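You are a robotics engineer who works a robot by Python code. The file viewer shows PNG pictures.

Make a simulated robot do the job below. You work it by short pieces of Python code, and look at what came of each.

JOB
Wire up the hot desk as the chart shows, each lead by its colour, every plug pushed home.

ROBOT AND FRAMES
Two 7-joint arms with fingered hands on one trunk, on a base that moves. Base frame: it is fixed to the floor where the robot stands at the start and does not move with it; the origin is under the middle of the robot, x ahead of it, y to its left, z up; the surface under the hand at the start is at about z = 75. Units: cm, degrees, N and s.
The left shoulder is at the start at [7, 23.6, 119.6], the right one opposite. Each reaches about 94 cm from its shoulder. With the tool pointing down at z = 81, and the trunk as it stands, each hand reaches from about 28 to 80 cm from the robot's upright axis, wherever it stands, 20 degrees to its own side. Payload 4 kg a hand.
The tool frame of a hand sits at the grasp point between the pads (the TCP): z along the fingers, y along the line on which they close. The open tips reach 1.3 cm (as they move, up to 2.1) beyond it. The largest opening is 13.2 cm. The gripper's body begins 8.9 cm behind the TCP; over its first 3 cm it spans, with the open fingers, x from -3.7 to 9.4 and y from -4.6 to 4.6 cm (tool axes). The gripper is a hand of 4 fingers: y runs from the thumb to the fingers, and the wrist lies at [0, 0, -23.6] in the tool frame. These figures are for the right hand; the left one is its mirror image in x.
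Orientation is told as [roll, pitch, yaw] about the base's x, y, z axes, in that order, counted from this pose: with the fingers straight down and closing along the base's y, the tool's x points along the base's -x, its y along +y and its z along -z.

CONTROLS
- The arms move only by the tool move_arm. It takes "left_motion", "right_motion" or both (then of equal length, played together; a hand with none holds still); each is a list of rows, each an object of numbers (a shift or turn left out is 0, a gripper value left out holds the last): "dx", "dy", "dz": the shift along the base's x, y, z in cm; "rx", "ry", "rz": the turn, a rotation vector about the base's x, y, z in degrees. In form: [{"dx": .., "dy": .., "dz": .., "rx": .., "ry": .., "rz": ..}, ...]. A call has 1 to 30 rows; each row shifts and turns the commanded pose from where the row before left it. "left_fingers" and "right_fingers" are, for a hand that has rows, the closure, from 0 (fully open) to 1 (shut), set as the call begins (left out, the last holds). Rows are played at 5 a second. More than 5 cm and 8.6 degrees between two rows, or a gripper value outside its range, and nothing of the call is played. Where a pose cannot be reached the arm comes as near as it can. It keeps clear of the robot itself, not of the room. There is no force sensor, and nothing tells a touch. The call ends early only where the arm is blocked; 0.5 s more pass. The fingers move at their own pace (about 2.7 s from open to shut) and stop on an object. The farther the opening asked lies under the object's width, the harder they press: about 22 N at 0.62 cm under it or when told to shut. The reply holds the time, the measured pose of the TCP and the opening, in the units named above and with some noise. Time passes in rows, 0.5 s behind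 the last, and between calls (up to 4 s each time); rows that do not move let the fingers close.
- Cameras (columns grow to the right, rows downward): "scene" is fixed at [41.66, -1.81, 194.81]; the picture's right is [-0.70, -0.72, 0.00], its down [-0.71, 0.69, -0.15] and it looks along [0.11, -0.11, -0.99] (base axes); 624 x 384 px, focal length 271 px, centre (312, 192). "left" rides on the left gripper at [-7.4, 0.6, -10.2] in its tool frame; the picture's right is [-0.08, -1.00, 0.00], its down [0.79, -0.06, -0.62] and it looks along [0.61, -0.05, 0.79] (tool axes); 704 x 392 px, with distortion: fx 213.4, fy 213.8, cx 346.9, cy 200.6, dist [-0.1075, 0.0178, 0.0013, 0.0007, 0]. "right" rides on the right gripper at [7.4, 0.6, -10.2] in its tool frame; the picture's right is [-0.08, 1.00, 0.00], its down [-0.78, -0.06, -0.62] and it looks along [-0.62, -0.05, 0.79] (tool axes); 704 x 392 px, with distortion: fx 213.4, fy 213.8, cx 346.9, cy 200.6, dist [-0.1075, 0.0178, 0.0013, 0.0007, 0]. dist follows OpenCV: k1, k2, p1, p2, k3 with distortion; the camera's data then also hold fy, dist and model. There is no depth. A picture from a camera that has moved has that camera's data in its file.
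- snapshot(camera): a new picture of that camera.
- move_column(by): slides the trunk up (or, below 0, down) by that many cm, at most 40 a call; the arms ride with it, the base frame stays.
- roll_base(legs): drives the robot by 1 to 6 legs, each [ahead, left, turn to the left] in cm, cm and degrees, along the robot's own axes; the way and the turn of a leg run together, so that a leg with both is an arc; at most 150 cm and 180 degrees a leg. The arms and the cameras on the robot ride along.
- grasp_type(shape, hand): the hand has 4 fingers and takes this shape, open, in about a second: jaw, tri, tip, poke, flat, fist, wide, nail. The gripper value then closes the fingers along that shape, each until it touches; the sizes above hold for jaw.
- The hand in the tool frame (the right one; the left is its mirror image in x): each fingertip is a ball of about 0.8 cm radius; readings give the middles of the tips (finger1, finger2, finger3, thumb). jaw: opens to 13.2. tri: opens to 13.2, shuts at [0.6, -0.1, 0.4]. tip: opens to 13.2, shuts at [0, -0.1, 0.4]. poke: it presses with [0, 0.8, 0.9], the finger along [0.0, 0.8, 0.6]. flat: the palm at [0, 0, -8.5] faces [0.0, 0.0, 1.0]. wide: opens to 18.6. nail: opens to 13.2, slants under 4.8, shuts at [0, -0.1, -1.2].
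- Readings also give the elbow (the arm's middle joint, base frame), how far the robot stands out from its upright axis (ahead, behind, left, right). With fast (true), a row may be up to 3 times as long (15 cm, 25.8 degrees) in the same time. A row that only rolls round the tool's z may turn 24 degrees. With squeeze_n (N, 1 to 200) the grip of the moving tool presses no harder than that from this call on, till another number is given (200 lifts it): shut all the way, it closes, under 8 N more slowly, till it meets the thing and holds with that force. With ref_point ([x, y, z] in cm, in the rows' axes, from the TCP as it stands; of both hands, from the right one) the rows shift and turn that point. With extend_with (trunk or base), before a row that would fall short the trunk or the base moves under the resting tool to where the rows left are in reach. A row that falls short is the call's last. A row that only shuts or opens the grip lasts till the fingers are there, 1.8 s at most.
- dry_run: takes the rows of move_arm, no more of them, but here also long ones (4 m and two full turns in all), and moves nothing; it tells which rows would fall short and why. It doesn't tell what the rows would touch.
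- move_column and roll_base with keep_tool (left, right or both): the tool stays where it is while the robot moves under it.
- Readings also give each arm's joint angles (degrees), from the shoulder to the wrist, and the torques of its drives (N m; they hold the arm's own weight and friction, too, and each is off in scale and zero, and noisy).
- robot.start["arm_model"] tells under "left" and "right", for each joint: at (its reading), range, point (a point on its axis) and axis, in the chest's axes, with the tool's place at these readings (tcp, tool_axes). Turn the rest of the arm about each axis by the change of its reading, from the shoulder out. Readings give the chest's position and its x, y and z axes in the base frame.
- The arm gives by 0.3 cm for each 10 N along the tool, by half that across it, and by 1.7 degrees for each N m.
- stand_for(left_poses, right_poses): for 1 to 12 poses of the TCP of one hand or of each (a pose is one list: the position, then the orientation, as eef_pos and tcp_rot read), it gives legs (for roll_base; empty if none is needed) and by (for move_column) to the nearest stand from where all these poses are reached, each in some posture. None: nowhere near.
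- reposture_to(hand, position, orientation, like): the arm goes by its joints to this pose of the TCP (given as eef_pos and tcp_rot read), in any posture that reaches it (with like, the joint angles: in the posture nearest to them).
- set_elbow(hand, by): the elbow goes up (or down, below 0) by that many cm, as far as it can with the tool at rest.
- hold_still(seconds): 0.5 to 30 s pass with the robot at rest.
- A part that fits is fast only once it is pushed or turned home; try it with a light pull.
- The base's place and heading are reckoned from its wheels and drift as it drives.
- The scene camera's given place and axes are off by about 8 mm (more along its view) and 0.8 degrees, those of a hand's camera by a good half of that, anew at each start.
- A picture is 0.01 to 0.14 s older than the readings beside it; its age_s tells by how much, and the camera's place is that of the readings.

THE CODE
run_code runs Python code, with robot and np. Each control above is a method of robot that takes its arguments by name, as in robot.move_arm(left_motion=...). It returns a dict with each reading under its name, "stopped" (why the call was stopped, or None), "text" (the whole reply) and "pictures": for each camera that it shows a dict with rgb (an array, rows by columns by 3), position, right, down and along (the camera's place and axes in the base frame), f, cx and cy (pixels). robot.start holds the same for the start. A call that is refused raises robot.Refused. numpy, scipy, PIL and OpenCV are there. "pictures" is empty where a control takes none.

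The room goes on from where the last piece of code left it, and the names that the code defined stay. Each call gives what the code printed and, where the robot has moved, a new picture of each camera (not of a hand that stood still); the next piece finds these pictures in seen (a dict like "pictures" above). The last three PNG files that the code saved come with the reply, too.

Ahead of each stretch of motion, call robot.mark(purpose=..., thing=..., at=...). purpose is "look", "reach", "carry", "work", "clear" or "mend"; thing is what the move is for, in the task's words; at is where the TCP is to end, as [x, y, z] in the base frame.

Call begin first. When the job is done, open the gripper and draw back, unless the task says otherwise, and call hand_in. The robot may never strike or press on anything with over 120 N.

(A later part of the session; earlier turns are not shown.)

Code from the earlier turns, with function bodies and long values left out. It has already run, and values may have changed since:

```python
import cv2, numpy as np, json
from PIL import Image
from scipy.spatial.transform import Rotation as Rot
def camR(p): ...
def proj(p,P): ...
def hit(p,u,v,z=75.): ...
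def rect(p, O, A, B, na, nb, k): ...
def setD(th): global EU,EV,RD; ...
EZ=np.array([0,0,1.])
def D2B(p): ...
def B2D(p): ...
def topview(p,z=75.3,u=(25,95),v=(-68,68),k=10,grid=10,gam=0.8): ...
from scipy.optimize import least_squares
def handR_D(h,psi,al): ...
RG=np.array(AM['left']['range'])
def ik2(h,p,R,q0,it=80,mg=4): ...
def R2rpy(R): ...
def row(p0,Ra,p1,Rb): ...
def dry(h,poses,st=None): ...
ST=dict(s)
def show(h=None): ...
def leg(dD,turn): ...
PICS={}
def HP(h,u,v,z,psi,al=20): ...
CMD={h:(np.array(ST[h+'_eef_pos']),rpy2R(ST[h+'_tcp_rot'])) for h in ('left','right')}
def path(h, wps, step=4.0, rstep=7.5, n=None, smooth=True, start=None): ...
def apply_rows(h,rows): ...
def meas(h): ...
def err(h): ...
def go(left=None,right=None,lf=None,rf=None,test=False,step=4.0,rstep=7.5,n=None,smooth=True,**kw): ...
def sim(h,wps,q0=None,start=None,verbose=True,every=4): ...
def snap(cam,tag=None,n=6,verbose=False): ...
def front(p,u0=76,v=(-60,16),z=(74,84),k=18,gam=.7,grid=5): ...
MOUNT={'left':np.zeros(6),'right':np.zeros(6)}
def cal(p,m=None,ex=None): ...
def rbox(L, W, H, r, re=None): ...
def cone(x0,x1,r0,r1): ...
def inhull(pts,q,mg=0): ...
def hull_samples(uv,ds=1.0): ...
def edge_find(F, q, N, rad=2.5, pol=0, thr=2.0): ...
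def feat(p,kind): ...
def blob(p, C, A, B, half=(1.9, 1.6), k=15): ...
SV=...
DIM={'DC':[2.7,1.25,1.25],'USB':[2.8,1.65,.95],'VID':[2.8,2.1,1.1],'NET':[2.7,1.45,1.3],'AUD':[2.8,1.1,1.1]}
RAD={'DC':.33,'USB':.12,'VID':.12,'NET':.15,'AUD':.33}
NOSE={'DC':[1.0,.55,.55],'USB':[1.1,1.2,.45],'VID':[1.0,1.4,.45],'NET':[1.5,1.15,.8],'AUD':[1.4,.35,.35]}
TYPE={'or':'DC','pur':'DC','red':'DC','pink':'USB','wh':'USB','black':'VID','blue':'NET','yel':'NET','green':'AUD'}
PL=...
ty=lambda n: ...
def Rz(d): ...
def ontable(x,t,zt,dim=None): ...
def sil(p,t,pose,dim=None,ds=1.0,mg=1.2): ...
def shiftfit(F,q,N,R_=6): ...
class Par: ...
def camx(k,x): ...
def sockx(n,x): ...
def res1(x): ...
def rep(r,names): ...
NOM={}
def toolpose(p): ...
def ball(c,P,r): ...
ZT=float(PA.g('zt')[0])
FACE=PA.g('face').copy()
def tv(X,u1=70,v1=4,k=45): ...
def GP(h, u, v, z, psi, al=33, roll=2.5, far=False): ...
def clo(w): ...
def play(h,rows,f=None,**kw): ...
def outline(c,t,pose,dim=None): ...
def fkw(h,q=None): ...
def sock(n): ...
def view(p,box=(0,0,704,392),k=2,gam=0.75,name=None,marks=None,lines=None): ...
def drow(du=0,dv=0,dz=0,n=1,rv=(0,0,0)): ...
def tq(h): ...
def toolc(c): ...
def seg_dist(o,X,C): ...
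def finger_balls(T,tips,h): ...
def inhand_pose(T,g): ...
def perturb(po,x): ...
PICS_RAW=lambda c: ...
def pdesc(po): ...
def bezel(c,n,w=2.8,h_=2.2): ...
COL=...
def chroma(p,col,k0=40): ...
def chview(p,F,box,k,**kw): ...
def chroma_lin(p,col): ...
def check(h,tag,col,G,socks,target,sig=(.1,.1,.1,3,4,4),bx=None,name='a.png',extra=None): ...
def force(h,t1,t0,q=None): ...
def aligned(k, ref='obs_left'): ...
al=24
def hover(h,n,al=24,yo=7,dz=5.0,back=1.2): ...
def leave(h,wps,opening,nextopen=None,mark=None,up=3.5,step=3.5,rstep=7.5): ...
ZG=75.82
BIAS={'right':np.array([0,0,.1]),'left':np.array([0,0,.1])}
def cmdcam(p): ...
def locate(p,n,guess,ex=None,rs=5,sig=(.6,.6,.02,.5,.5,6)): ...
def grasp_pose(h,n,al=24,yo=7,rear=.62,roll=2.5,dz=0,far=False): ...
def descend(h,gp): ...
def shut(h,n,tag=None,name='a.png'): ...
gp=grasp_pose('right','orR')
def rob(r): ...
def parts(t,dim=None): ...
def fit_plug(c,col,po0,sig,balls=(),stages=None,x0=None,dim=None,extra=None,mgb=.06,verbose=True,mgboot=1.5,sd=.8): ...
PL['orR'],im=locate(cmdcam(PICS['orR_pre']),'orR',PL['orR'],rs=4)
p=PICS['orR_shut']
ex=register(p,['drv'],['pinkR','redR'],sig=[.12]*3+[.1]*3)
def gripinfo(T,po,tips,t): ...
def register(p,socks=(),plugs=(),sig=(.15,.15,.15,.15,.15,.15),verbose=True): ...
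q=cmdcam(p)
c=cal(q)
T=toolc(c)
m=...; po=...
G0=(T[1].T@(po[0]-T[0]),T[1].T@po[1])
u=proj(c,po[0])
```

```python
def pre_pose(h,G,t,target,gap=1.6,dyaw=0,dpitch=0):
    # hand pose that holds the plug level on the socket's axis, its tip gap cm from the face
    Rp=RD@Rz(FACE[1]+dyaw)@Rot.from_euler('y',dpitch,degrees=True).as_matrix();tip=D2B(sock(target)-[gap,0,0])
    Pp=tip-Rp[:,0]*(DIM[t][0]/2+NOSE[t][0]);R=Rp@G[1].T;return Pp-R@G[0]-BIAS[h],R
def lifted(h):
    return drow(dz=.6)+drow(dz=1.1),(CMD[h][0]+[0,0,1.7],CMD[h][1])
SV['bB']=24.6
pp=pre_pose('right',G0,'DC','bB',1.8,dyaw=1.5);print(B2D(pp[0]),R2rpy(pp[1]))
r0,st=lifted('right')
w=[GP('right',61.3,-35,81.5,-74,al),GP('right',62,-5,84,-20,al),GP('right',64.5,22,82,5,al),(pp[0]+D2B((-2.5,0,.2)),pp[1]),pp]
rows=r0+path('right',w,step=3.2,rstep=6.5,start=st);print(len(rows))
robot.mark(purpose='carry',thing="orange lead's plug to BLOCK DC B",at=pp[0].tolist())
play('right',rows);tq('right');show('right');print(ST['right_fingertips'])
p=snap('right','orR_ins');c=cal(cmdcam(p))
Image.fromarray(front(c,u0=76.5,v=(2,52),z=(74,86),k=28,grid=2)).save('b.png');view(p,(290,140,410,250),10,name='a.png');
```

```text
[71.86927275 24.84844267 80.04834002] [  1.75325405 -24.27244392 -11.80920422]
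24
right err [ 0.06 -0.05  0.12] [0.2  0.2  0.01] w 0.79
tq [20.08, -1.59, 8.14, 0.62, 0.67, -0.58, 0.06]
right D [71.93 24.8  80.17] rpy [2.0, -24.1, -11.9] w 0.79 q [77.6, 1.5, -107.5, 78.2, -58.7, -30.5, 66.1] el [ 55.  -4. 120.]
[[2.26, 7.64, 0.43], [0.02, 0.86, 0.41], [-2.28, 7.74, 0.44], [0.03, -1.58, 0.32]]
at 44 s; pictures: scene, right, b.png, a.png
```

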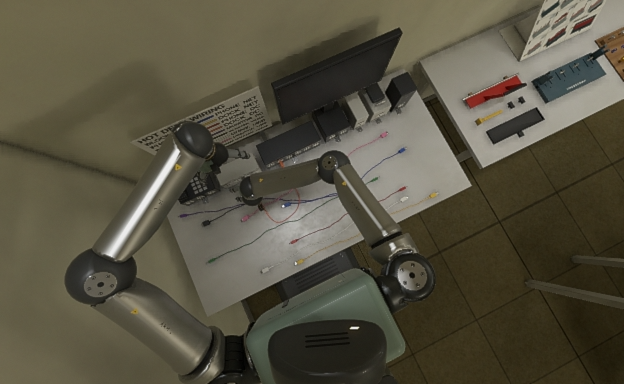

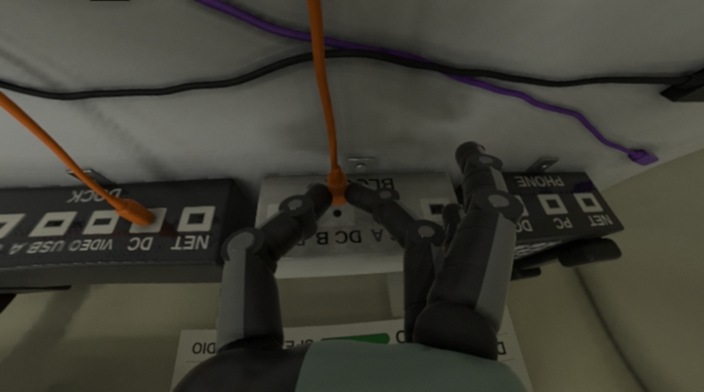

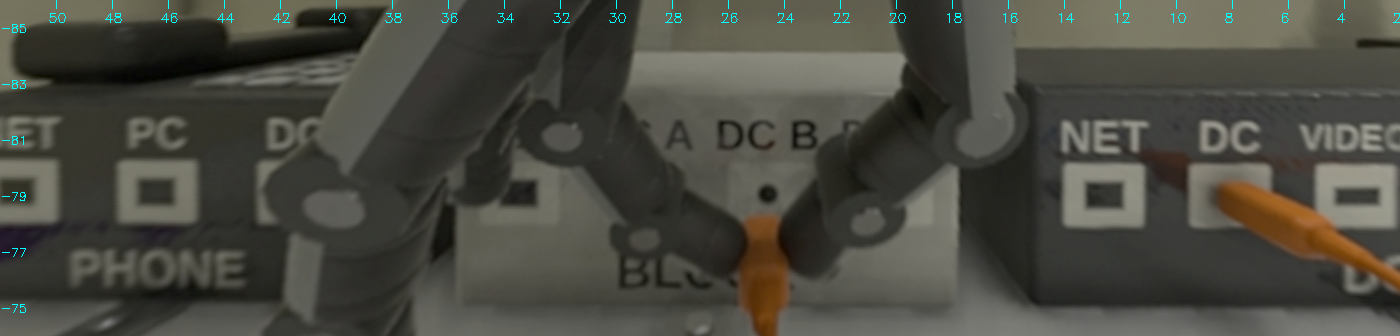

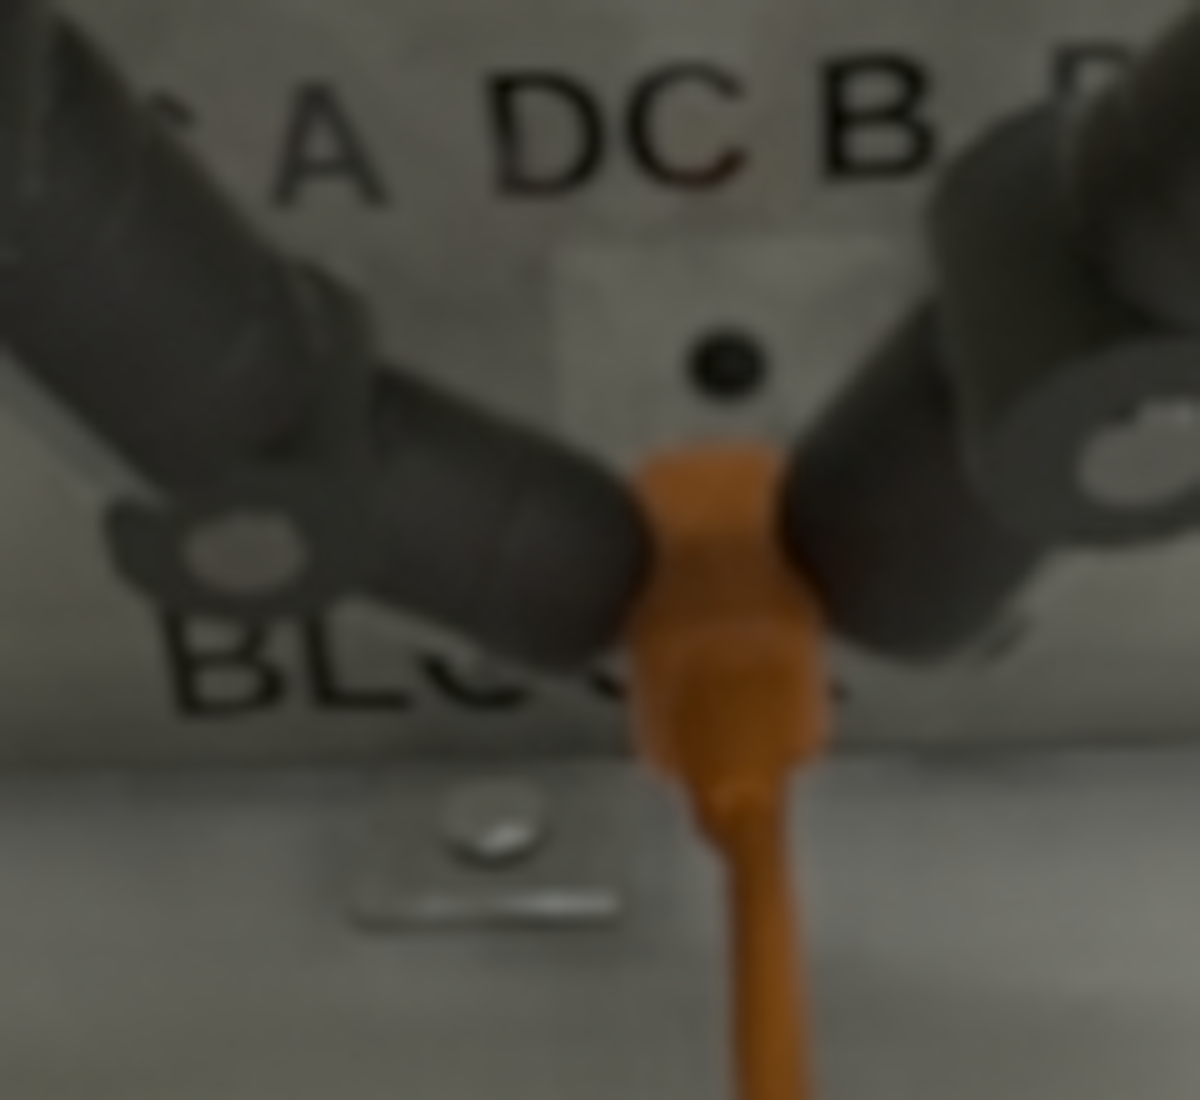

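```python
SV.update(pPC=46.4,pNET=51.3,pDC=41.5)
c=cal(cmdcam(p))
VIS={'orL_pre':['dVID','dUA','dUB','dAUD'],'orL_low':['dUB','dAUD'],'orL_ins':['dUA','dUB','dAUD','mDC','mVID','bNET','bA','bB','pDC'],'orL_half':['dUA','dUB','dAUD','mDC','bNET','bA'],'orR_pre':['drv'],'orR_ins':['bB','dNET','dVID','pPC']}
MOBS=[]
def addobs(k,ns):
    q=PICS[k];c=cal(cmdcam(q))
    for n in ns:
        uv=blob(c,D2B(sock(n)),-EV,-EZ);MOBS.append((k,n,uv))
for k,ns in VIS.items():addobs(k,ns)
def mapfit(free_mount=True,stands={}):
    global FACE
    A=Par();ks=sorted({o[0] for o in MOBS});ns=sorted({o[1] for o in MOBS})
    for h in MOUNT:A.add(h,MOUNT[h],[.06,.15,.12,.07,.13,.12] if h=='right' else [.15,.2,.25,.15,.15,.15],M0[h])
    A.add('face',FACE,[.15,.2,.15],F0)
    for n in ns:A.add(n,[SV[n]],.12 if n in SV0 else 1,SV0.get(n,SV[n]))
    for k in ks:A.add(k,np.zeros(6),[.2,.08,.08,.1,.1,.1] if 'half' in k or 'low' in k else [.08,.08,.06,.1,.1,.1])
    Q={k:cmdcam(PICS[k]) for k in ks}
    def f(x):
        C={k:cal(Q[k],A.g(Q[k]['cam'],x),np.r_[D2B(A.g(k,x)[:3]),A.g(k,x)[3:]]) for k in ks};F_=A.g('face',x);r=[(x-A.x0)/A.sig]
        for k,n,uv in MOBS:
            v=A.g(n,x)[0];r.append(rob((proj(C[k],D2B((F_[0]-np.radians(F_[1])*v,v,F_[2])))-uv)/.15))
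        return np.concatenate(r)
    r=least_squares(f,A.x,x_scale=A.sig);A.x=r.x
    for h in MOUNT:MOUNT[h]=A.g(h).copy()
    FACE=A.g('face').copy()
    for n in ns:SV[n]=float(A.g(n)[0])
    print(MOUNT,FACE.round(2),{n:round(SV[n],2) for n in sorted(SV,key=SV.get)})
    for k in ks:print(k,A.g(k).round(2))
    e=r.fun[len(A.x):].reshape(-1,2)*.15;print([(o[0],o[1],x.round(2)) for o,x in zip(MOBS,e) if abs(x).max()>.2],'rms',e.std().round(3))
M0={h:MOUNT[h].copy() for h in MOUNT};F0=FACE.copy();SV0={n:SV[n] for n in ['dDC','dVID','dUA','dUB','dAUD','mDC','mVID','drv','prn','spk']}
mapfit()
def check(h,tag,col,G,socks,target,sig=(.1,.15,.15,4,5,5),bx=None,name='a.png',extra=None,new=True,rsig=(.12,.1,.1,.12,.12,.12),stages=None):
    p=snap(h,tag) if new else PICS[tag];q=cmdcam(p);ex=register(q,socks,sig=np.r_[[rsig[0]]*2,rsig[2:]]);c=cal(q,ex=ex);T=toolc(c);lag=B2D(T[0]-p['tcp']-BIAS[h]);print('lag',lag.round(2))
    t=TYPE[col];po,m=fit_plug(c,col,inhand_pose(T,G),sig,finger_balls(T,p['tips'],h),extra=extra,stages=stages)
    S_=sock(target);fr=B2D(po[0]+po[1][:,0]*DIM[t][0]/2);tp_=B2D(po[0]+po[1][:,0]*(DIM[t][0]/2+NOSE[t][0]))
    print(pdesc(po),'front-sock',(fr-S_).round(2),'tip-sock',(tp_-S_).round(2))
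    idle=max([B2D(T[0]+T[1]@p['tips'][i]) for i in(0,2)],key=lambda x:x[0]);print('idle tip',idle.round(2),'clear when home',round(fr[0]-idle[0]-.75,2))
    u=proj(c,po[0]);bx=bx or (u[0]-36,u[1]-28,u[0]+36,u[1]+46)
    Image.fromarray(np.hstack([view(p,bx,10,gam=.6),view(p,bx,10,gam=.6,lines=outline(c,t,po)+[bezel(c,target)],marks=list(m)+[proj(c,D2B(S_))])])).save(name)
    return dict(p=p,c=c,T=T,po=po,G=(T[1].T@(po[0]-T[0]),T[1].T@po[1]),front=fr-S_,tip=tp_-S_,lag=lag)
K=check('right','orR_ins','or',G0,['bB','dNET','dVID','pPC'],'bB',new=False)
```

```text
{'left': array([-0.23243511, -0.28332957, -0.10268101,  0.12841963,  0.35919681,
        0.38193584]), 'right': array([ 0.3562025 , -0.24752511, -0.80869013, -0.02388962, -0.19889929,
        0.43526574])} [76.18 -0.22 79.28] {'spk': -52.73, 'prn': -41.75, 'drv': -31.68, 'mVID': -22.98, 'mDC': -17.36, 'dAUD': -9.17, 'dUB': -4.79, 'dUA': -0.39, 'dVID': 4.0, 'dDC': 8.4, 'dNET': 12.88, 'bC': 20.28, 'bB': 24.31, 'bA': 28.64, 'bNET': 32.93, 'pDC': 40.66, 'pPC': 46.29, 'pNET': 51.3}
orL_half [-0.16 -0.05 -0.03 -0.17  0.08  0.03]
orL_ins [ 0.11 -0.02 -0.05  0.01  0.02 -0.08]
orL_low [-0.    0.01  0.08 -0.02 -0.03  0.01]
orL_pre [-0.05 -0.1  -0.1  -0.08  0.12  0.  ]
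orR_ins [-0.01  0.08  0.1  -0.   -0.08 -0.01]
orR_pre [ 0.01 -0.03  0.02 -0.02 -0.01 -0.01]
[('orR_ins', 'bB', array([0.05, 0.76]))] rms 0.112
ex D [-0.01  0.13  0.12] [ 0.   -0.05 -0.06] res [0.97 1.14 0.18 0.11 0.02 0.06 0.1  0.08]
lag [0.   0.12 0.13]
plug x [-0.02  0.03 -0.09 -0.99 -0.09  1.23  0.02] +- [0.09 0.02 0.06 2.27 1.41 0.94 0.15] n 56 res 0.08
(array([72.4 , 24.71, 79.32]), 'yaw 2.3 down -0.0 roll -0.8') front-sock [-2.6   0.45  0.04] tip-sock [-1.6   0.49  0.04]
idle tip [73.16 32.91 81.05] clear when home -0.24
at 44 s; pictures: a.png
```

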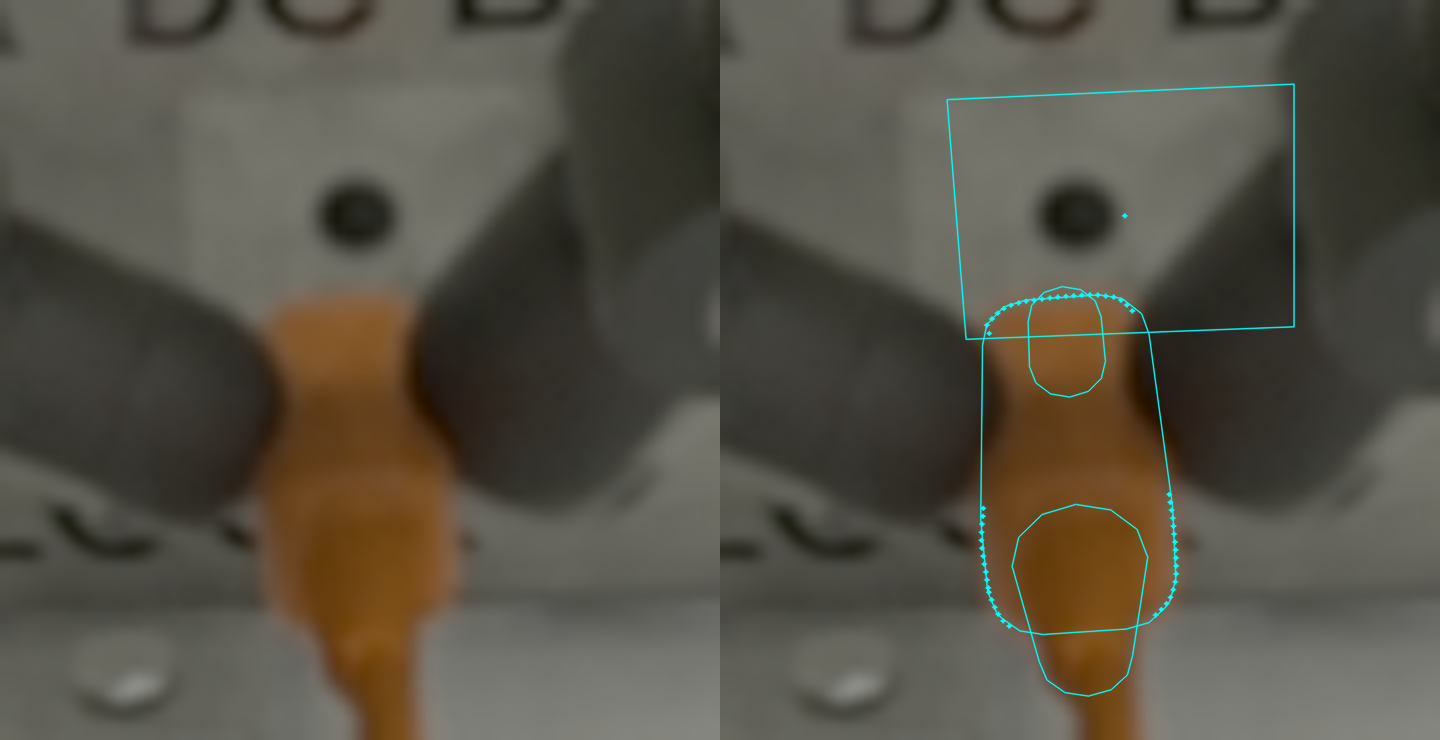

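```python
HOLE={'DC':(.62,.62),'AUD':(.42,.42),'USB':(1.3,.55),'VID':(1.5,.55),'NET':(1.3,.95)}
STYPE=dict(pNET='NET',pPC='NET',pDC='DC',bNET='NET',bA='DC',bB='DC',bC='DC',dNET='NET',dDC='DC',dVID='VID',dUA='USB',dUB='USB',dAUD='AUD',mDC='DC',mVID='VID',drv='USB',prn='USB',spk='AUD')
dev=lambda n:n if n in('drv','prn','spk') else n[0]
DU={dev(n):0. for n in STYPE}
def sock(n): return np.array([FACE[0]-np.radians(FACE[1])*SV[n]+DU[dev(n)],SV[n],FACE[2]])
def hole(c,n,search=.6,k=20,dbg=None):
    # picture pixel of the hole's centre, by matching a dark hole on a light plate
    w,h_=HOLE[STYPE[n]];C=D2B(sock(n));g=dict(c);g['rgb']=feat(c,'luma')[...,0]
    hw,hh=w/2+.38,h_/2+.33;a,b=hw+search,hh+search
    im=rect(g,C+EV*a+EZ*b,-EV,-EZ,2*a+1/k,2*b+1/k,k).astype(np.float32)
    nx,ny=int(hw*k),int(hh*k);Y,X=np.mgrid[-ny:ny+1,-nx:nx+1]/k
    d=(np.hypot(X,Y)-w/2) if STYPE[n] in('DC','AUD') else np.maximum(abs(X)-w/2,abs(Y)-h_/2)
    tp_=(1/(1+np.exp(-d/.06))).astype(np.float32)
    R_=cv2.matchTemplate(im,tp_,cv2.TM_CCOEFF_NORMED);y,x=np.unravel_index(R_[1:-1,1:-1].argmax(),R_[1:-1,1:-1].shape);y+=1;x+=1
    sp=lambda l,m,r:np.clip(.5*(l-r)/min(l-2*m+r,-1e-9),-1,1)
    xs=x+sp(*R_[y,x-1:x+2])+nx;ys=y+sp(*R_[y-1:y+2,x])+ny
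    return proj(c,C+EV*(a-xs/k)+EZ*(b-ys/k)),float(R_[y,x])
def addobs(k,ns,ex=None):
    c=cal(cmdcam(PICS[k]),ex=ex)
    for n in ns:
        uv,q_=hole(c,n);print(k,n,round(q_,2),end='; ')
        if q_>.75:MOBS.append((k,n,uv))
    print()
SV.update(bB=24.6,bA=29,bNET=33.4,pDC=41.4);DU.update(b=.3,p=.3)
MOBS=[]
for k,ns in VIS.items():addobs(k,ns)
def mapfit():
    global FACE
    A=Par();ks=sorted({o[0] for o in MOBS});ns=sorted({o[1] for o in MOBS})
    for h in MOUNT:A.add(h,MOUNT[h],[.06,.15,.12,.07,.13,.12] if h=='right' else [.15,.2,.25,.15,.15,.15],M0[h])
    A.add('face',FACE,[.15,.2,.15],F0)
    for d in DU:A.add('du'+d,[DU[d]],.02 if d=='d' else .25,0)
    for n in ns:A.add(n,[SV[n]],.12 if n in SV0 else 1,SV0.get(n,SV[n]))
    for k in ks:A.add(k,np.zeros(6),[.2,.08,.08,.1,.1,.1] if 'half' in k or 'low' in k else [.08,.08,.06,.1,.1,.1])
    Q={k:cmdcam(PICS[k]) for k in ks}
    def f(x):
        C={k:cal(Q[k],A.g(Q[k]['cam'],x),np.r_[D2B(A.g(k,x)[:3]),A.g(k,x)[3:]]) for k in ks};F_=A.g('face',x);r=[(x-A.x0)/A.sig]
        for k,n,uv in MOBS:
            v=A.g(n,x)[0];r.append(rob((proj(C[k],D2B((F_[0]-np.radians(F_[1])*v+A.g('du'+dev(n),x)[0],v,F_[2])))-uv)/.15))
        return np.concatenate(r)
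    r=least_squares(f,A.x,x_scale=A.sig);A.x=r.x
    for h in MOUNT:MOUNT[h]=A.g(h).copy()
    FACE=A.g('face').copy()
    for n in ns:SV[n]=float(A.g(n)[0])
    for d in DU:DU[d]=float(A.g('du'+d)[0])
    print({h:MOUNT[h].round(2) for h in MOUNT},FACE.round(2),{n:round(SV[n],2) for n in sorted(SV,key=SV.get)},{d:round(DU[d],2) for d in DU})
    for k in ks:print(k,A.g(k).round(2))
    e=r.fun[len(A.x):].reshape(-1,2)*.15;print([(o[0],o[1],x.round(2)) for o,x in zip(MOBS,e) if abs(x).max()>.2],'rms',e.std().round(3))
mapfit()
def register(p,socks=(),plugs=(),sig=(.15,.15,.15,.15,.15,.15),verbose=True,search=.6):
    ex=np.zeros(6);sig=np.array(sig)
    for it in range(3):
        c=cal(p,ex=ex);H_=[(n,)+hole(c,n,search if it==0 else .4) for n in socks];O=[(D2B(sock(n)),uv) for n,uv,q_ in H_ if q_>.75];E=[]
        for n in plugs:
            po=ontable(PL[n],ty(n),ZT);I,J,Wt,N,uv=sil(c,ty(n),po,ds=2);off,ok,b=edge_find(feat(p,'rgb'),uv,N,rad=4 if it<2 else 2,thr=6)
            V_=po[0]+parts(ty(n))[0]@po[1].T;E.append(((V_[I]*(1-Wt[:,None])+V_[J]*Wt[:,None])[ok],N[ok],(uv+N*off[:,None])[ok]))
        def f(x):
            c=cal(p,ex=x);return np.concatenate([x/sig]+[rob((proj(c,X)-m)/.25) for X,m in O]+[rob(((proj(c,X)-m)*N).sum(1)/1.2) for X,N,m in E])
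        r=least_squares(f,ex);ex=r.x
    c=cal(p,ex=ex)
    if verbose:print('ex D',B2D(ex[:3]).round(2),B2D(ex[3:]).round(2),' '.join('%s(%.2f)%s'%(n,q_,(proj(c,D2B(sock(n)))-uv).round(1)) for n,uv,q_ in H_))
    return ex
K=check('right','orR_ins','or',G0,['bB','dNET','dVID','pPC'],'bB',new=False)
```

```text
orL_pre dVID 0.98; orL_pre dUA 0.99; orL_pre dUB 0.99; orL_pre dAUD 0.99; 
orL_low dUB 0.99; orL_low dAUD 0.98; 
orL_ins dUA 0.99; orL_ins dUB 0.99; orL_ins dAUD 0.99; orL_ins mDC 0.99; orL_ins mVID 0.99; orL_ins bNET 0.99; orL_ins bA 0.99; orL_ins bB 0.99; orL_ins pDC 0.99; 
orL_half dUA 0.99; orL_half dUB 0.99; orL_half dAUD 1.0; orL_half mDC 0.99; orL_half bNET 0.99; orL_half bA 0.99; 
orR_pre drv 0.99; 
orR_ins bB 0.98; orR_ins dNET 0.99; orR_ins dVID 0.99; orR_ins pPC 0.99; 
{'left': array([-0.23, -0.28, -0.1 ,  0.13,  0.36,  0.38]), 'right': array([ 0.34, -0.23, -0.85, -0.04, -0.09,  0.46])} [76.21 -0.32 79.29] {'spk': -52.73, 'prn': -41.75, 'drv': -31.66, 'mVID': -23.0, 'mDC': -17.4, 'dAUD': -9.19, 'dUB': -4.8, 'dUA': -0.39, 'dVID': 4.01, 'dDC': 8.4, 'dNET': 12.81, 'bC': 20.28, 'bB': 24.61, 'bA': 29.01, 'bNET': 33.41, 'pDC': 41.32, 'pPC': 46.31, 'pNET': 51.3} {'p': -0.02, 'b': -0.02, 'd': -0.0, 'm': 0.02, 'drv': 0.04, 'prn': 0.0, 'spk': 0.0}
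orL_half [-0.24  0.01 -0.   -0.15  0.06  0.08]
orL_ins [ 0.01  0.03 -0.01  0.03  0.   -0.01]
orL_low [ 0.04  0.02  0.08 -0.02 -0.02  0.01]
orL_pre [-0.02 -0.11 -0.12 -0.06  0.11 -0.05]
orR_ins [ 0.09 -0.    0.08 -0.   -0.08  0.  ]
orR_pre [-0.   -0.03  0.01 -0.01 -0.   -0.02]
[] rms 0.03
ex D [ 0.09 -0.    0.08] [ 0.02 -0.05  0.  ] bB(0.98)[-0.  0.] dNET(0.99)[ 0. -0.] dVID(0.99)[0. 0.] pPC(0.99)[0. 0.]
lag [0.09 0.   0.09]
plug x [-0.02  0.03 -0.07 -0.76 -0.26  1.08  0.  ] +- [0.09 0.02 0.06 2.27 1.42 0.88 0.15] n 56 res 0.1
(array([72.5 , 24.59, 79.3 ]), 'yaw 2.2 down -0.2 roll -0.6') front-sock [-2.56  0.03  0.02] tip-sock [-1.56  0.07  0.02]
idle tip [73.24 32.79 81.02] clear when home -0.22
at 44 s; pictures: a.png
```

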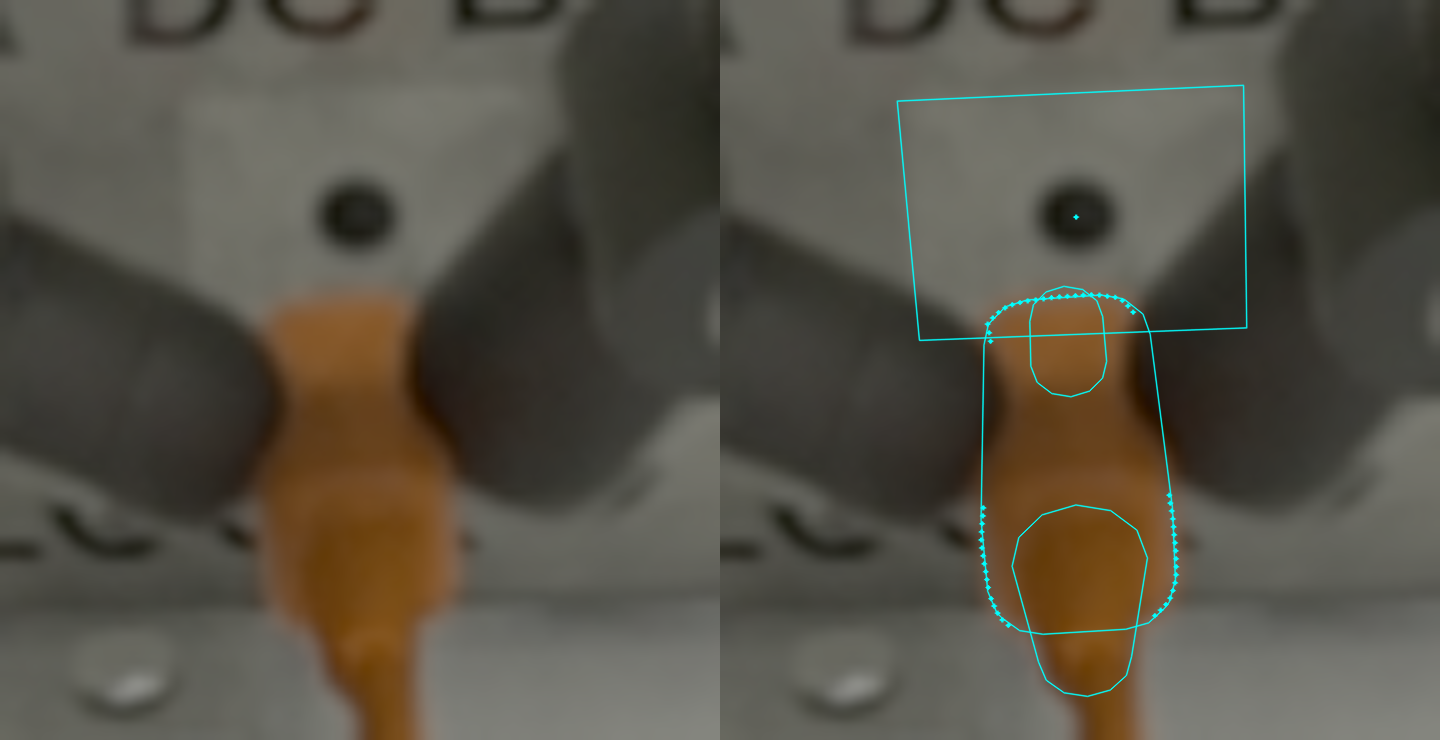

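```python
def insert(h,K,t,target,dyaw=0,dpitch=0,droll=0,late_yaw=0,over=.5,upto=None):
    # rows that bring the held plug onto the socket's axis and home
    L=DIM[t][0];ln=NOSE[t][0];S_=D2B(sock(target));ax=RD@Rz(FACE[1])@[1,0,0];po=K['po'];p0,Rc=CMD[h];off=p0-K['T'][0]
    if 'freeoff' in K: off=K['freeoff']
    d0=(po[0]+po[1][:,0]*(L/2+ln)-S_)@ax
    def pose(d,fr,fl):
        Rr=Rot.from_rotvec(D2B((droll*fr,dpitch*fr,dyaw*fr+late_yaw*fl)),degrees=True).as_matrix();Rp=Rr@po[1]
        back=np.clip(d,0,ln)/2;Pp=S_+ax*(d-back)-Rp[:,0]*(L/2+ln-back)
        return Pp+Rr@(K['T'][0]-po[0])+off,Rr@Rc
    end=ln+over if upto is None else upto
    ds=([(d0+(-.45-d0)*.55,.7),(-.45,1)] if d0<-.8 else [])
    a=max(-.45,d0);n=max(2,int(np.ceil((end-a)/.3)));ds+=[(a+(end-a)*(i+1)/n,1) for i in range(n)]
    P=[(p0,Rc)]+[pose(d,fr,np.clip((d-.2)/(ln-.2),0,1)) for d,fr in ds]
    return [row(*a,*b) for a,b in zip(P[:-1],P[1:])],P[-1]
t0=ST['right_joint torques']
rows,e_=insert('right',K,'DC','bB',late_yaw=2.2,over=.55)
robot.mark(purpose='work',thing="orange plug into BLOCK DC B",at=e_[0].tolist())
play('right',rows);print(force('right',ST['right_joint torques'],t0))
K=check('right','orR_home','or',K['G'],['dNET','dVID','pPC','pNET'][:3],'bB',rsig=(.4,.1,.15,.15,.15,.15))
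g=snap('left','obs_left9');u=proj(cal(g),K['po'][0]);view(g,(u[0]-60,u[1]-30,u[0]+40,u[1]+40),10,name='b.png');
```

```text
right err [-0.27  0.03  0.15] [-0.25  0.14 -0.29] w 0.86
(array([ 7.5,  1.6, -0.8]), array([ 0.89,  0.24,  0.05, -0.77,  0.01,  0.14, -0.07]))
ex D [-0.36  0.   -0.03] [-0.03  0.01  0.1 ] dNET(0.99)[-0.  0.] dVID(0.99)[ 0. -0.] pPC(0.99)[ 0. -0.]
lag [-0.36  0.02 -0.03]
plug x [-0.01  0.06  0.01 -1.49 -1.79 -1.9  -0.09] +- [0.09 0.02 0.06 2.64 1.65 0.99 0.16] n 50 res 0.07
(array([75.14, 24.54, 79.17]), 'yaw 2.3 down -1.9 roll -2.4') front-sock [ 0.08 -0.03 -0.07] tip-sock [ 1.07  0.01 -0.04]
idle tip [75.57 32.67 80.95] clear when home 0.09
at 46 s; pictures: scene, right, a.png, b.png
```

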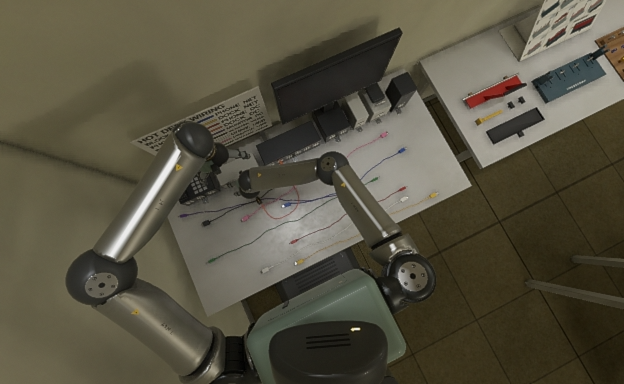

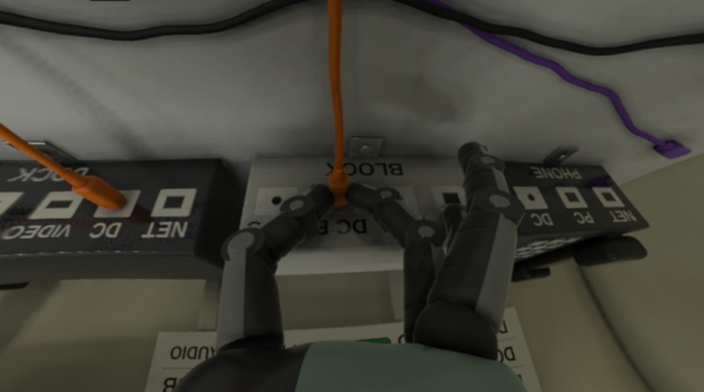

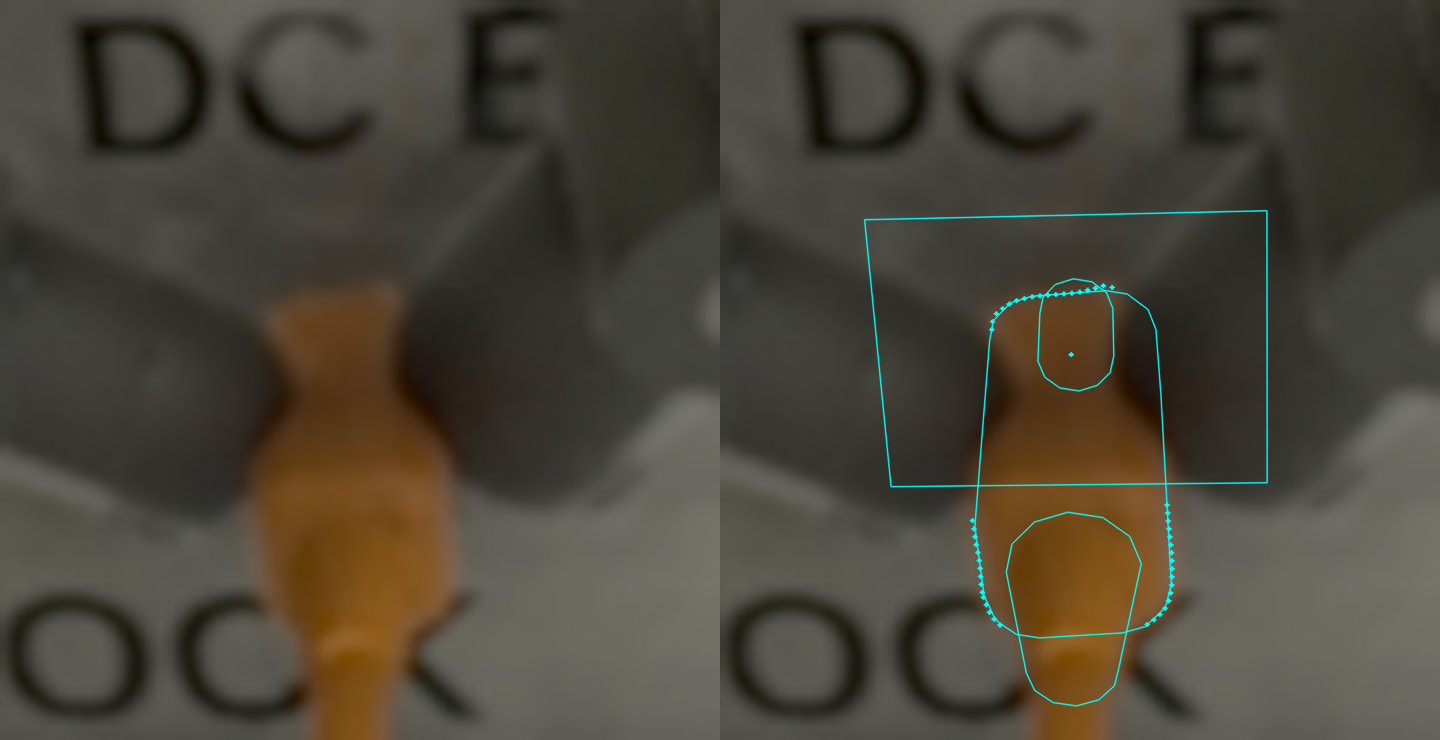

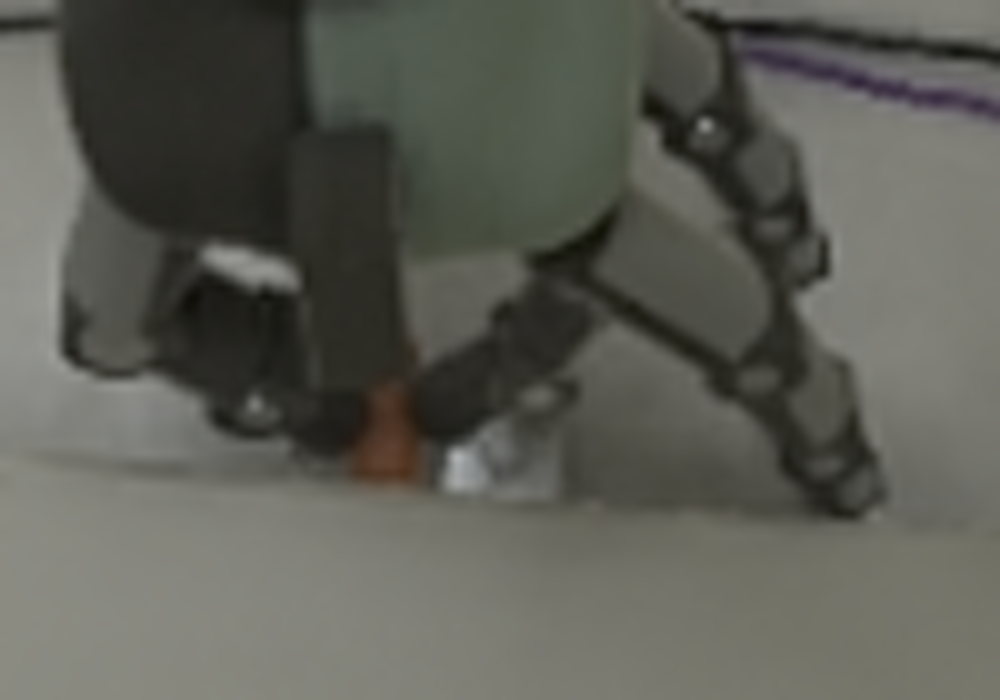

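```python
def scenecal():
    # scene camera correction from the desk map
    pass
sn=snap('scene')
Image.fromarray(np.vstack([topview(cal(g),u=(28,80),v=(-50,64),k=12,grid=5),topview(sn,u=(28,80),v=(-48,66),k=12,grid=5)])).save('a.png')
```

```text
at 46 s; pictures: a.png
```

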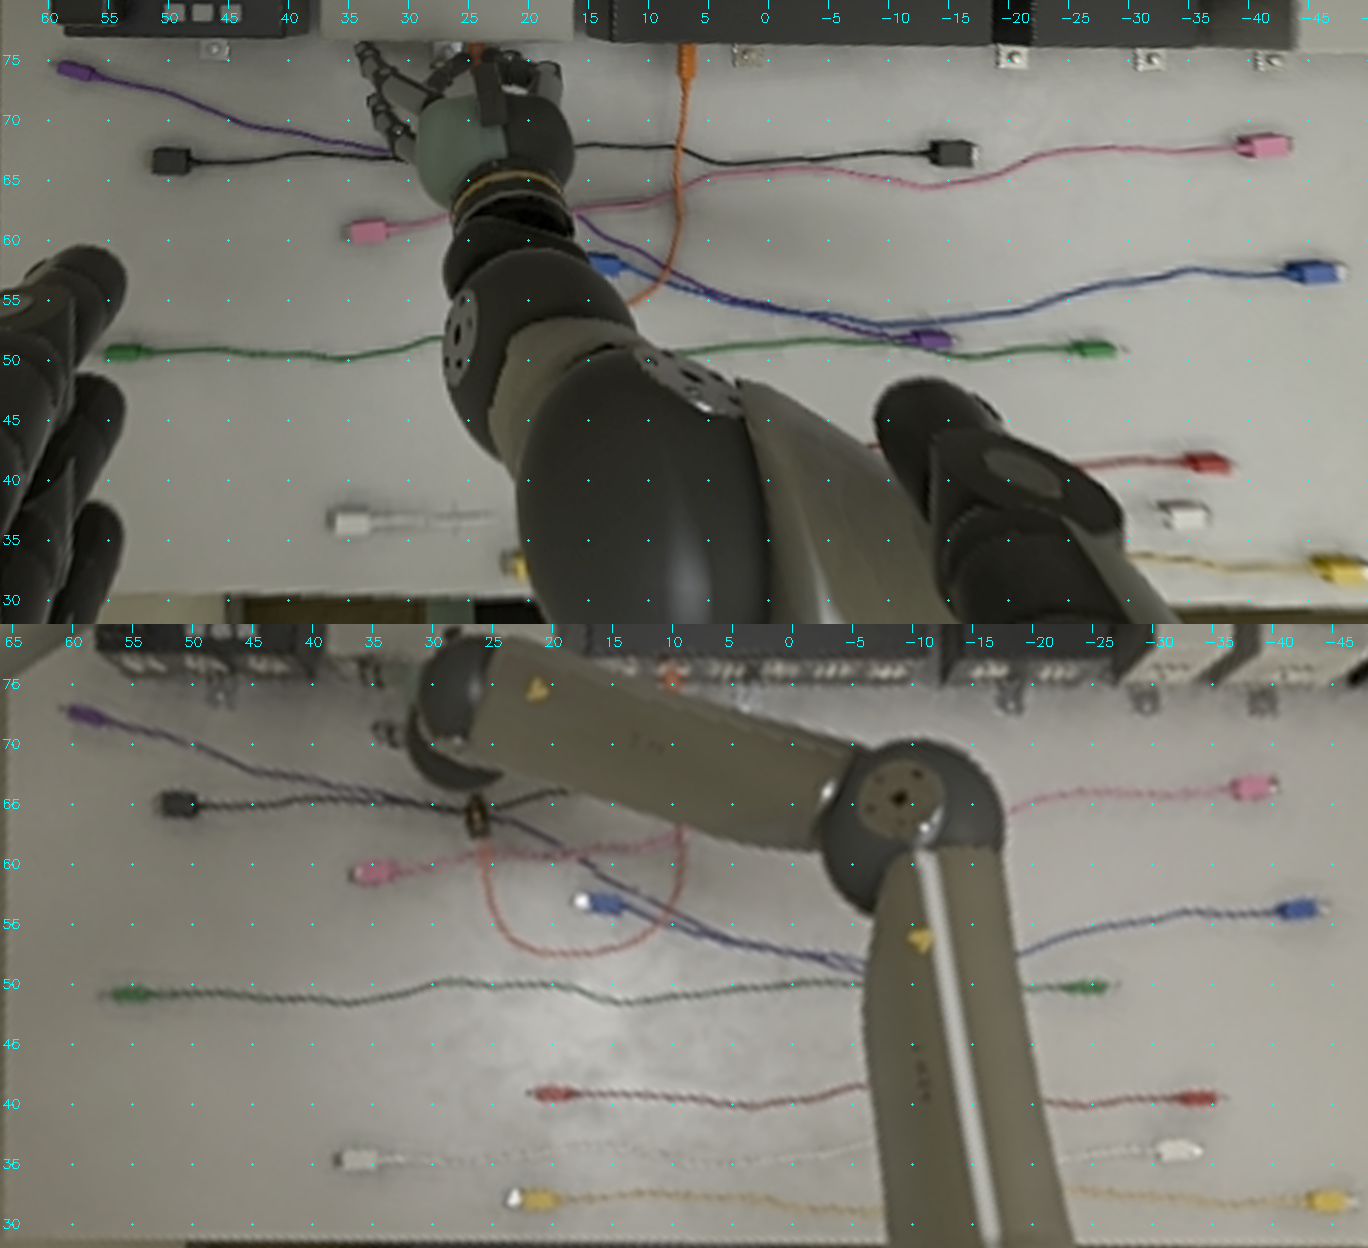

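```python
def marg2(h,p,psi,st,al=24):
    fw,lat,hd,hz=st
    c_,sn=np.cos(np.radians(hd)),np.sin(np.radians(hd))
    d=np.array(p,float)+[0,0,.4]-[fw,lat,hz]; d=np.array([c_*d[0]+sn*d[1],-sn*d[0]+c_*d[1],d[2]]); psi=psi-hd
    if h=='right': d[1]*=-1; psi=-psi
    psi-=7
    q=np.array([80,30,-100,85,-55,-20,50.+psi*.9])
    q,e,pts=ik2('left',d,handR_D('left',psi,al),q,it=40,mg=0)
    if e>0.15: return -1
    return int(np.minimum(q-RG[:,0],RG[:,1]-q).min())
def table(h,jobs,sts):
    print(sts)
    for n,p,psi,v in jobs:print('%7s'%n,' | '.join('%3d/%3d'%(marg2(h,(*p,76),psi,st),marg2(h,(74.5,v,79.7),0,st)) for st in sts))
table('left',[('blackR',(67,-14),-90,-23),('pinkR',(68,-40),-90,-41.8),('purR',(52,-13),-100,-17.4),('greenR',(51,-26),-90,-52.7),('whR',(37,-34),-90,-31.7),('pinkL',(61,33),92,-4.8),('greenL',(50,53),90,-9.2),('blueR',(57,-45),-90,51.3)],[(16,-8,-25,128),(17,-12,-25,126),(17,-15,-25,128),(16,-20,-15,128),(14,-27,0,128),(17,-22,-25,128),(18,-10,-35,128)])
table('right',[('pinkL',(61,33),92,-4.8),('blackL',(66,38),90,4),('purL',(71,43),100,20),('blueL',(58,13),80,51.3),('blueL',(58,13),80,33.4),('greenR',(51,-26),-90,-52.7),('greenL',(51,27),90,-9.2),('whR',(37,-34),-90,-31.7),('whL',(36,34),90,-.4),('redL',(41,18),90,29),('yelL',(32,19),90,12.8)],[(14,17,0,128),(16,20,10,128),(16,17,15,128),(17,15,20,128),(17,20,20,126),(16,12,25,128),(14,20,15,128)])
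```

```text
[(16, -8, -25, 128), (17, -12, -25, 126), (17, -15, -25, 128), (16, -20, -15, 128), (14, -27, 0, 128), (17, -22, -25, 128), (18, -10, -35, 128)]
 blackR  39/ 16 |  37/ 14 |  38/ 17 |  37/ 20 |  30/ 25 |  37/ 20 |  32/ 14
  pinkR  29/  6 |  33/ 15 |  35/ 16 |  33/ 18 |  22/  9 |  36/ 15 |  37/ 14
   purR  24/ 17 |  17/ 15 |  19/ 19 |  24/ 23 |  31/ 28 |  17/ 24 |  15/ 16
 greenR  35/ -1 |  26/ -1 |  25/  3 |  28/  0 |  32/ -1 |  19/ 15 |  24/  8
    whR  30/ 16 |  26/ 13 |  27/ 15 |  25/ 18 |  26/ 23 |  18/ 16 |  29/ 13
  pinkL  18/ 24 |  21/ 23 |  29/ 28 |  24/ 33 |  22/ 34 |  37/ 26 |  28/ 23
 greenL  25/ 21 |  22/ 19 |  19/ 26 |  32/ 29 |  42/ 32 |  10/ 27 |   3/ 22
  blueR  23/ 33 |  31/ 30 |  34/ 24 |  31/ 37 |  23/ -1 |  35/ 19 |  36/ 12
[(14, 17, 0, 128), (16, 20, 10, 128), (16, 17, 15, 128), (17, 15, 20, 128), (17, 20, 20, 126), (16, 12, 25, 128), (14, 20, 15, 128)]
  pinkL  24/ 34 |  32/ 38 |  33/ 34 |  34/ 29 |  34/ 27 |  35/ 28 |  34/ 38
 blackL   9/ 29 |  32/ 32 |  33/ 31 |  34/ 30 |  33/ 27 |  35/ 29 |  33/ 34
   purL  -1/ 23 |  13/ 21 |  17/ 20 |  24/ 18 |  30/ 18 |  26/ 17 |  21/ 23
  blueL  34/ -1 |  31/ -1 |  28/ -1 |  25/  0 |  20/  6 |  24/ -1 |  30/  0
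  blueL  34/  6 |  31/ 18 |  28/ 17 |  25/ 16 |  20/ 14 |  24/ 16 |  30/ 19
 greenR   7/ 15 |  17/ 23 |  16/ 42 |  19/ 35 |  19/ 34 |  17/ 28 |  21/ 18
 greenL  30/ 36 |  33/ 39 |  32/ 35 |  30/ 30 |  22/ 29 |  31/ 28 |  31/ 39
    whR  20/ 44 |  20/ 47 |  16/ 45 |  15/ 42 |  16/ 42 |  13/ 40 |  21/ 45
    whL  26/ 32 |  27/ 36 |  29/ 35 |  29/ 30 |  19/ 27 |  30/ 29 |  26/ 38
   redL  24/ 15 |  14/ 19 |  14/ 18 |  12/ 16 |   6/ 15 |  13/ 16 |  14/ 20
   yelL  16/ 25 |   9/ 25 |  10/ 24 |  10/ 22 |   3/ 22 |  11/ 21 |   8/ 27
at 46 s; pictures: none, as the robot has not moved
```

```python
sts=[(16,-18,-17,128),(17,-22,-22,128),(15,-22,-15,128),(14,-22,-10,128),(12,-22,-18,126),(16,-22,-18,131),(14,-25,-15,128)]
table('left',[('blackR',(67,-14),-90,-23),('pinkR',(68,-40),-90,-41.8),('purR',(52,-13),-100,-17.4),('greenR',(51,-26),-90,-52.7),('whR',(37,-34),-90,-31.7),('pinkL',(61,33),92,-4.8),('greenL',(50,27),90,-9.2),('blueL',(58,13),80,51.3),('blueR',(55,-10),-90,33.4),('redL',(41,18),90,41.3),('redR',(50,-12),-110,29),('yelL',(32,19),90,46.3),('yelR',(44,-17),-110,12.8),('whL',(36,34),90,-.4),('blackL',(66,38),104,4),('purL',(71,43),114,20)],sts)
table('right',[('greenR',(51,-26),-90,-52.7),('whR',(37,-34),-90,-31.7),('redL',(41,18),90,-.4)],sts)
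```

```text
[(16, -18, -17, 128), (17, -22, -22, 128), (15, -22, -15, 128), (14, -22, -10, 128), (12, -22, -18, 126), (16, -22, -18, 131), (14, -25, -15, 128)]
 blackR  37/ 19 |  39/ 20 |  37/ 21 |  34/ 23 |  35/ 21 |  42/ 25 |  37/ 24
  pinkR  33/ 17 |  35/ 15 |  33/ 19 |  30/ 14 |  32/ 18 |  36/ 21 |  33/ 19
   purR  23/ 21 |  18/ 24 |  25/ 25 |  30/ 25 |  25/ 24 |  26/ 29 |  26/ 27
 greenR  29/ -1 |  21/ 10 |  28/  2 |  32/ -1 |  27/  4 |  29/  3 |  27/  3
    whR  27/ 17 |  19/ 16 |  23/ 19 |  26/ 20 |  21/ 19 |  26/ 21 |  20/ 20
  pinkL  24/ 31 |  34/ 28 |  26/ 35 |  22/ 33 |  24/ 33 |  34/ 36 |  29/ 37
 greenL  22/ 27 |  23/ 29 |  27/ 31 |  21/ 30 |  25/ 29 |  29/ 37 |  31/ 34
  blueL   4/ 40 |  11/ 28 |   7/ 20 |   6/ -1 |   6/ -1 |  13/  8 |  11/ -1
  blueR  24/ 44 |  20/ 38 |  26/ 45 |  31/ 47 |  26/ 45 |  28/ 41 |  28/ 45
   redL  -1/ 42 |  10/ 34 |  12/ 44 |   7/ 46 |  11/ 44 |  16/ 40 |  14/ 44
   redR  23/ 44 |  18/ 40 |  24/ 45 |  29/ 47 |  24/ 45 |  26/ 42 |  26/ 45
   yelL  -1/ 41 |   8/ 30 |   7/ 43 |   9/ 38 |   5/ 40 |  12/ 38 |   9/ 28
   yelR  18/ 35 |  13/ 34 |  18/ 40 |  22/ 45 |  17/ 42 |  20/ 41 |  18/ 44
    whL  17/ 33 |  13/ 28 |  22/ 36 |  22/ 37 |  21/ 36 |  24/ 36 |  25/ 38
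 blackL  21/ 33 |  29/ 29 |  22/ 36 |  20/ 40 |  20/ 38 |  29/ 36 |  24/ 39
   purL  19/ 40 |  25/ 40 |  21/ 46 |  17/ 48 |  19/ 47 |  26/ 44 |  14/ 46
[(16, -18, -17, 128), (17, -22, -22, 128), (15, -22, -15, 128), (14, -22, -10, 128), (12, -22, -18, 126), (16, -22, -18, 131), (14, -25, -15, 128)]
 greenR  -1/ 36 |  -1/ 34 |  -1/ 35 |  -1/ 36 |  -1/ 33 |  -1/ 38 |  -1/ 34
    whR  -1/ 29 |  -1/ 23 |  -1/ 28 |  -1/ 28 |  -1/ 23 |  -1/ 26 |  -1/ 25
   redL  -1/ -1 |  -1/ -1 |  -1/ -1 |  -1/ -1 |  -1/ -1 |  -1/ -1 |  -1/ -1
at 46 s; pictures: none, as the robot has not moved
```

```python
p0,R_=CMD['right'];a=(p0+D2B((-.45,0,0)),R_);a2=(p0+D2B((-.9,0,.6)),R_);b=(p0+D2B((-2.8,0,4)),R_)
rw=[b,GP('right',62,10,92,0,18),GP('right',55,-22,101,0,12)]
lw=[GP('left',64,21,113,-150,4,0),GP('left',58,17,102,-75,18,0)]
print(dry('right',rw,ST)['text']);print(dry('left',lw,ST)['text']);sim('left',lw);
```

```text
every row is in reach
right fingertips at the last pose, as now bent (base frame): [[45.9, -30.2, 100.9], [45.9, -37.5, 100.9], [50.2, -31.6, 101.9], [45.2, -39.5, 101.1]]
left hand would fall short: row 1, 2 (row 1: the arm would meet the other arm; short by 2.2 cm and 8.0 degrees; the last pose is in reach with the trunk moved by -15.0 cm; with extend_with the robot looks for a place from which the rows are in reach)
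left fingertips at the last pose, as now bent (base frame): [[53.1, 0.6, 101.4], [53.0, -1.6, 102.1], [52.8, -3.7, 102.8], [67.9, -2.4, 102.2]]
0 [ 125.   13. -112.   84.  -81.   36. -106.] 0.0 [ 51.  46. 147.]
4 [ 120.   17. -103.   96.  -80.   33.  -65.] 0.0 [ 52.  48. 145.]
8 [112.  23. -97. 106. -75.  23. -30.] 0.0 [ 53.  52. 140.]
12 [105.  27. -95. 117. -70.  10.   3.] 0.0 [ 53.  54. 136.]
14 [101.  28. -94. 121. -69.   3.  20.] 0.0 [ 53.  55. 134.]
at 46 s; pictures: scene
```

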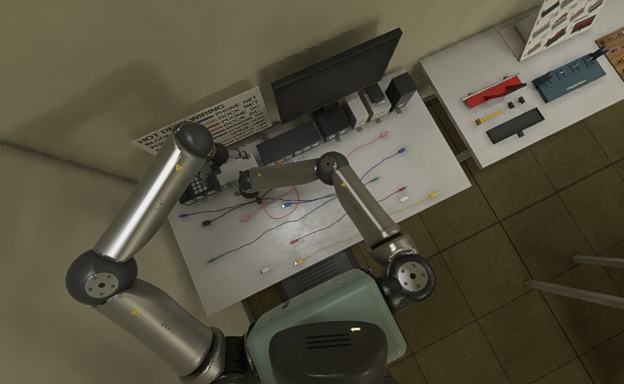

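```python
robot.mark(purpose='clear',thing="orange plug in BLOCK DC B",at=rw[-1][0].tolist())
play('right',[row(p0,R_,p0+D2B((-.25,0,0)),R_)])
p1=CMD['right']
rows=drow(n=1)+[row(*p1,*a2)]+path('right',rw,step=4,start=a2)
play('right',rows,clo(2.4));show('right')
g=snap('left','obs_left10');Image.fromarray(topview(cal(g),u=(28,80),v=(-50,64),k=12,grid=5)).save('a.png')
print(dry('left',lw,ST)['text'])
```

```text
right err [-0.06  0.03  0.16] [-0.16  0.15 -0.35] w 0.86
right err [ 0.17  0.04 -0.06] [ 0.34 -0.02 -0.2 ] w 2.48
right D [ 55.07 -21.98 101.39] rpy [2.9, -12.0, -19.0] w 2.48 q [115.7, 86.8, -108.4, 131.4, -83.9, -0.6, 44.7] el [ 26. -41. 130.]
every row is in reach
left fingertips at the last pose, as now bent (base frame): [[53.1, 0.8, 101.3], [53.0, -1.3, 102.0], [52.9, -3.5, 102.8], [68.0, -2.2, 102.2]]
at 53 s; pictures: scene, right, a.png
```

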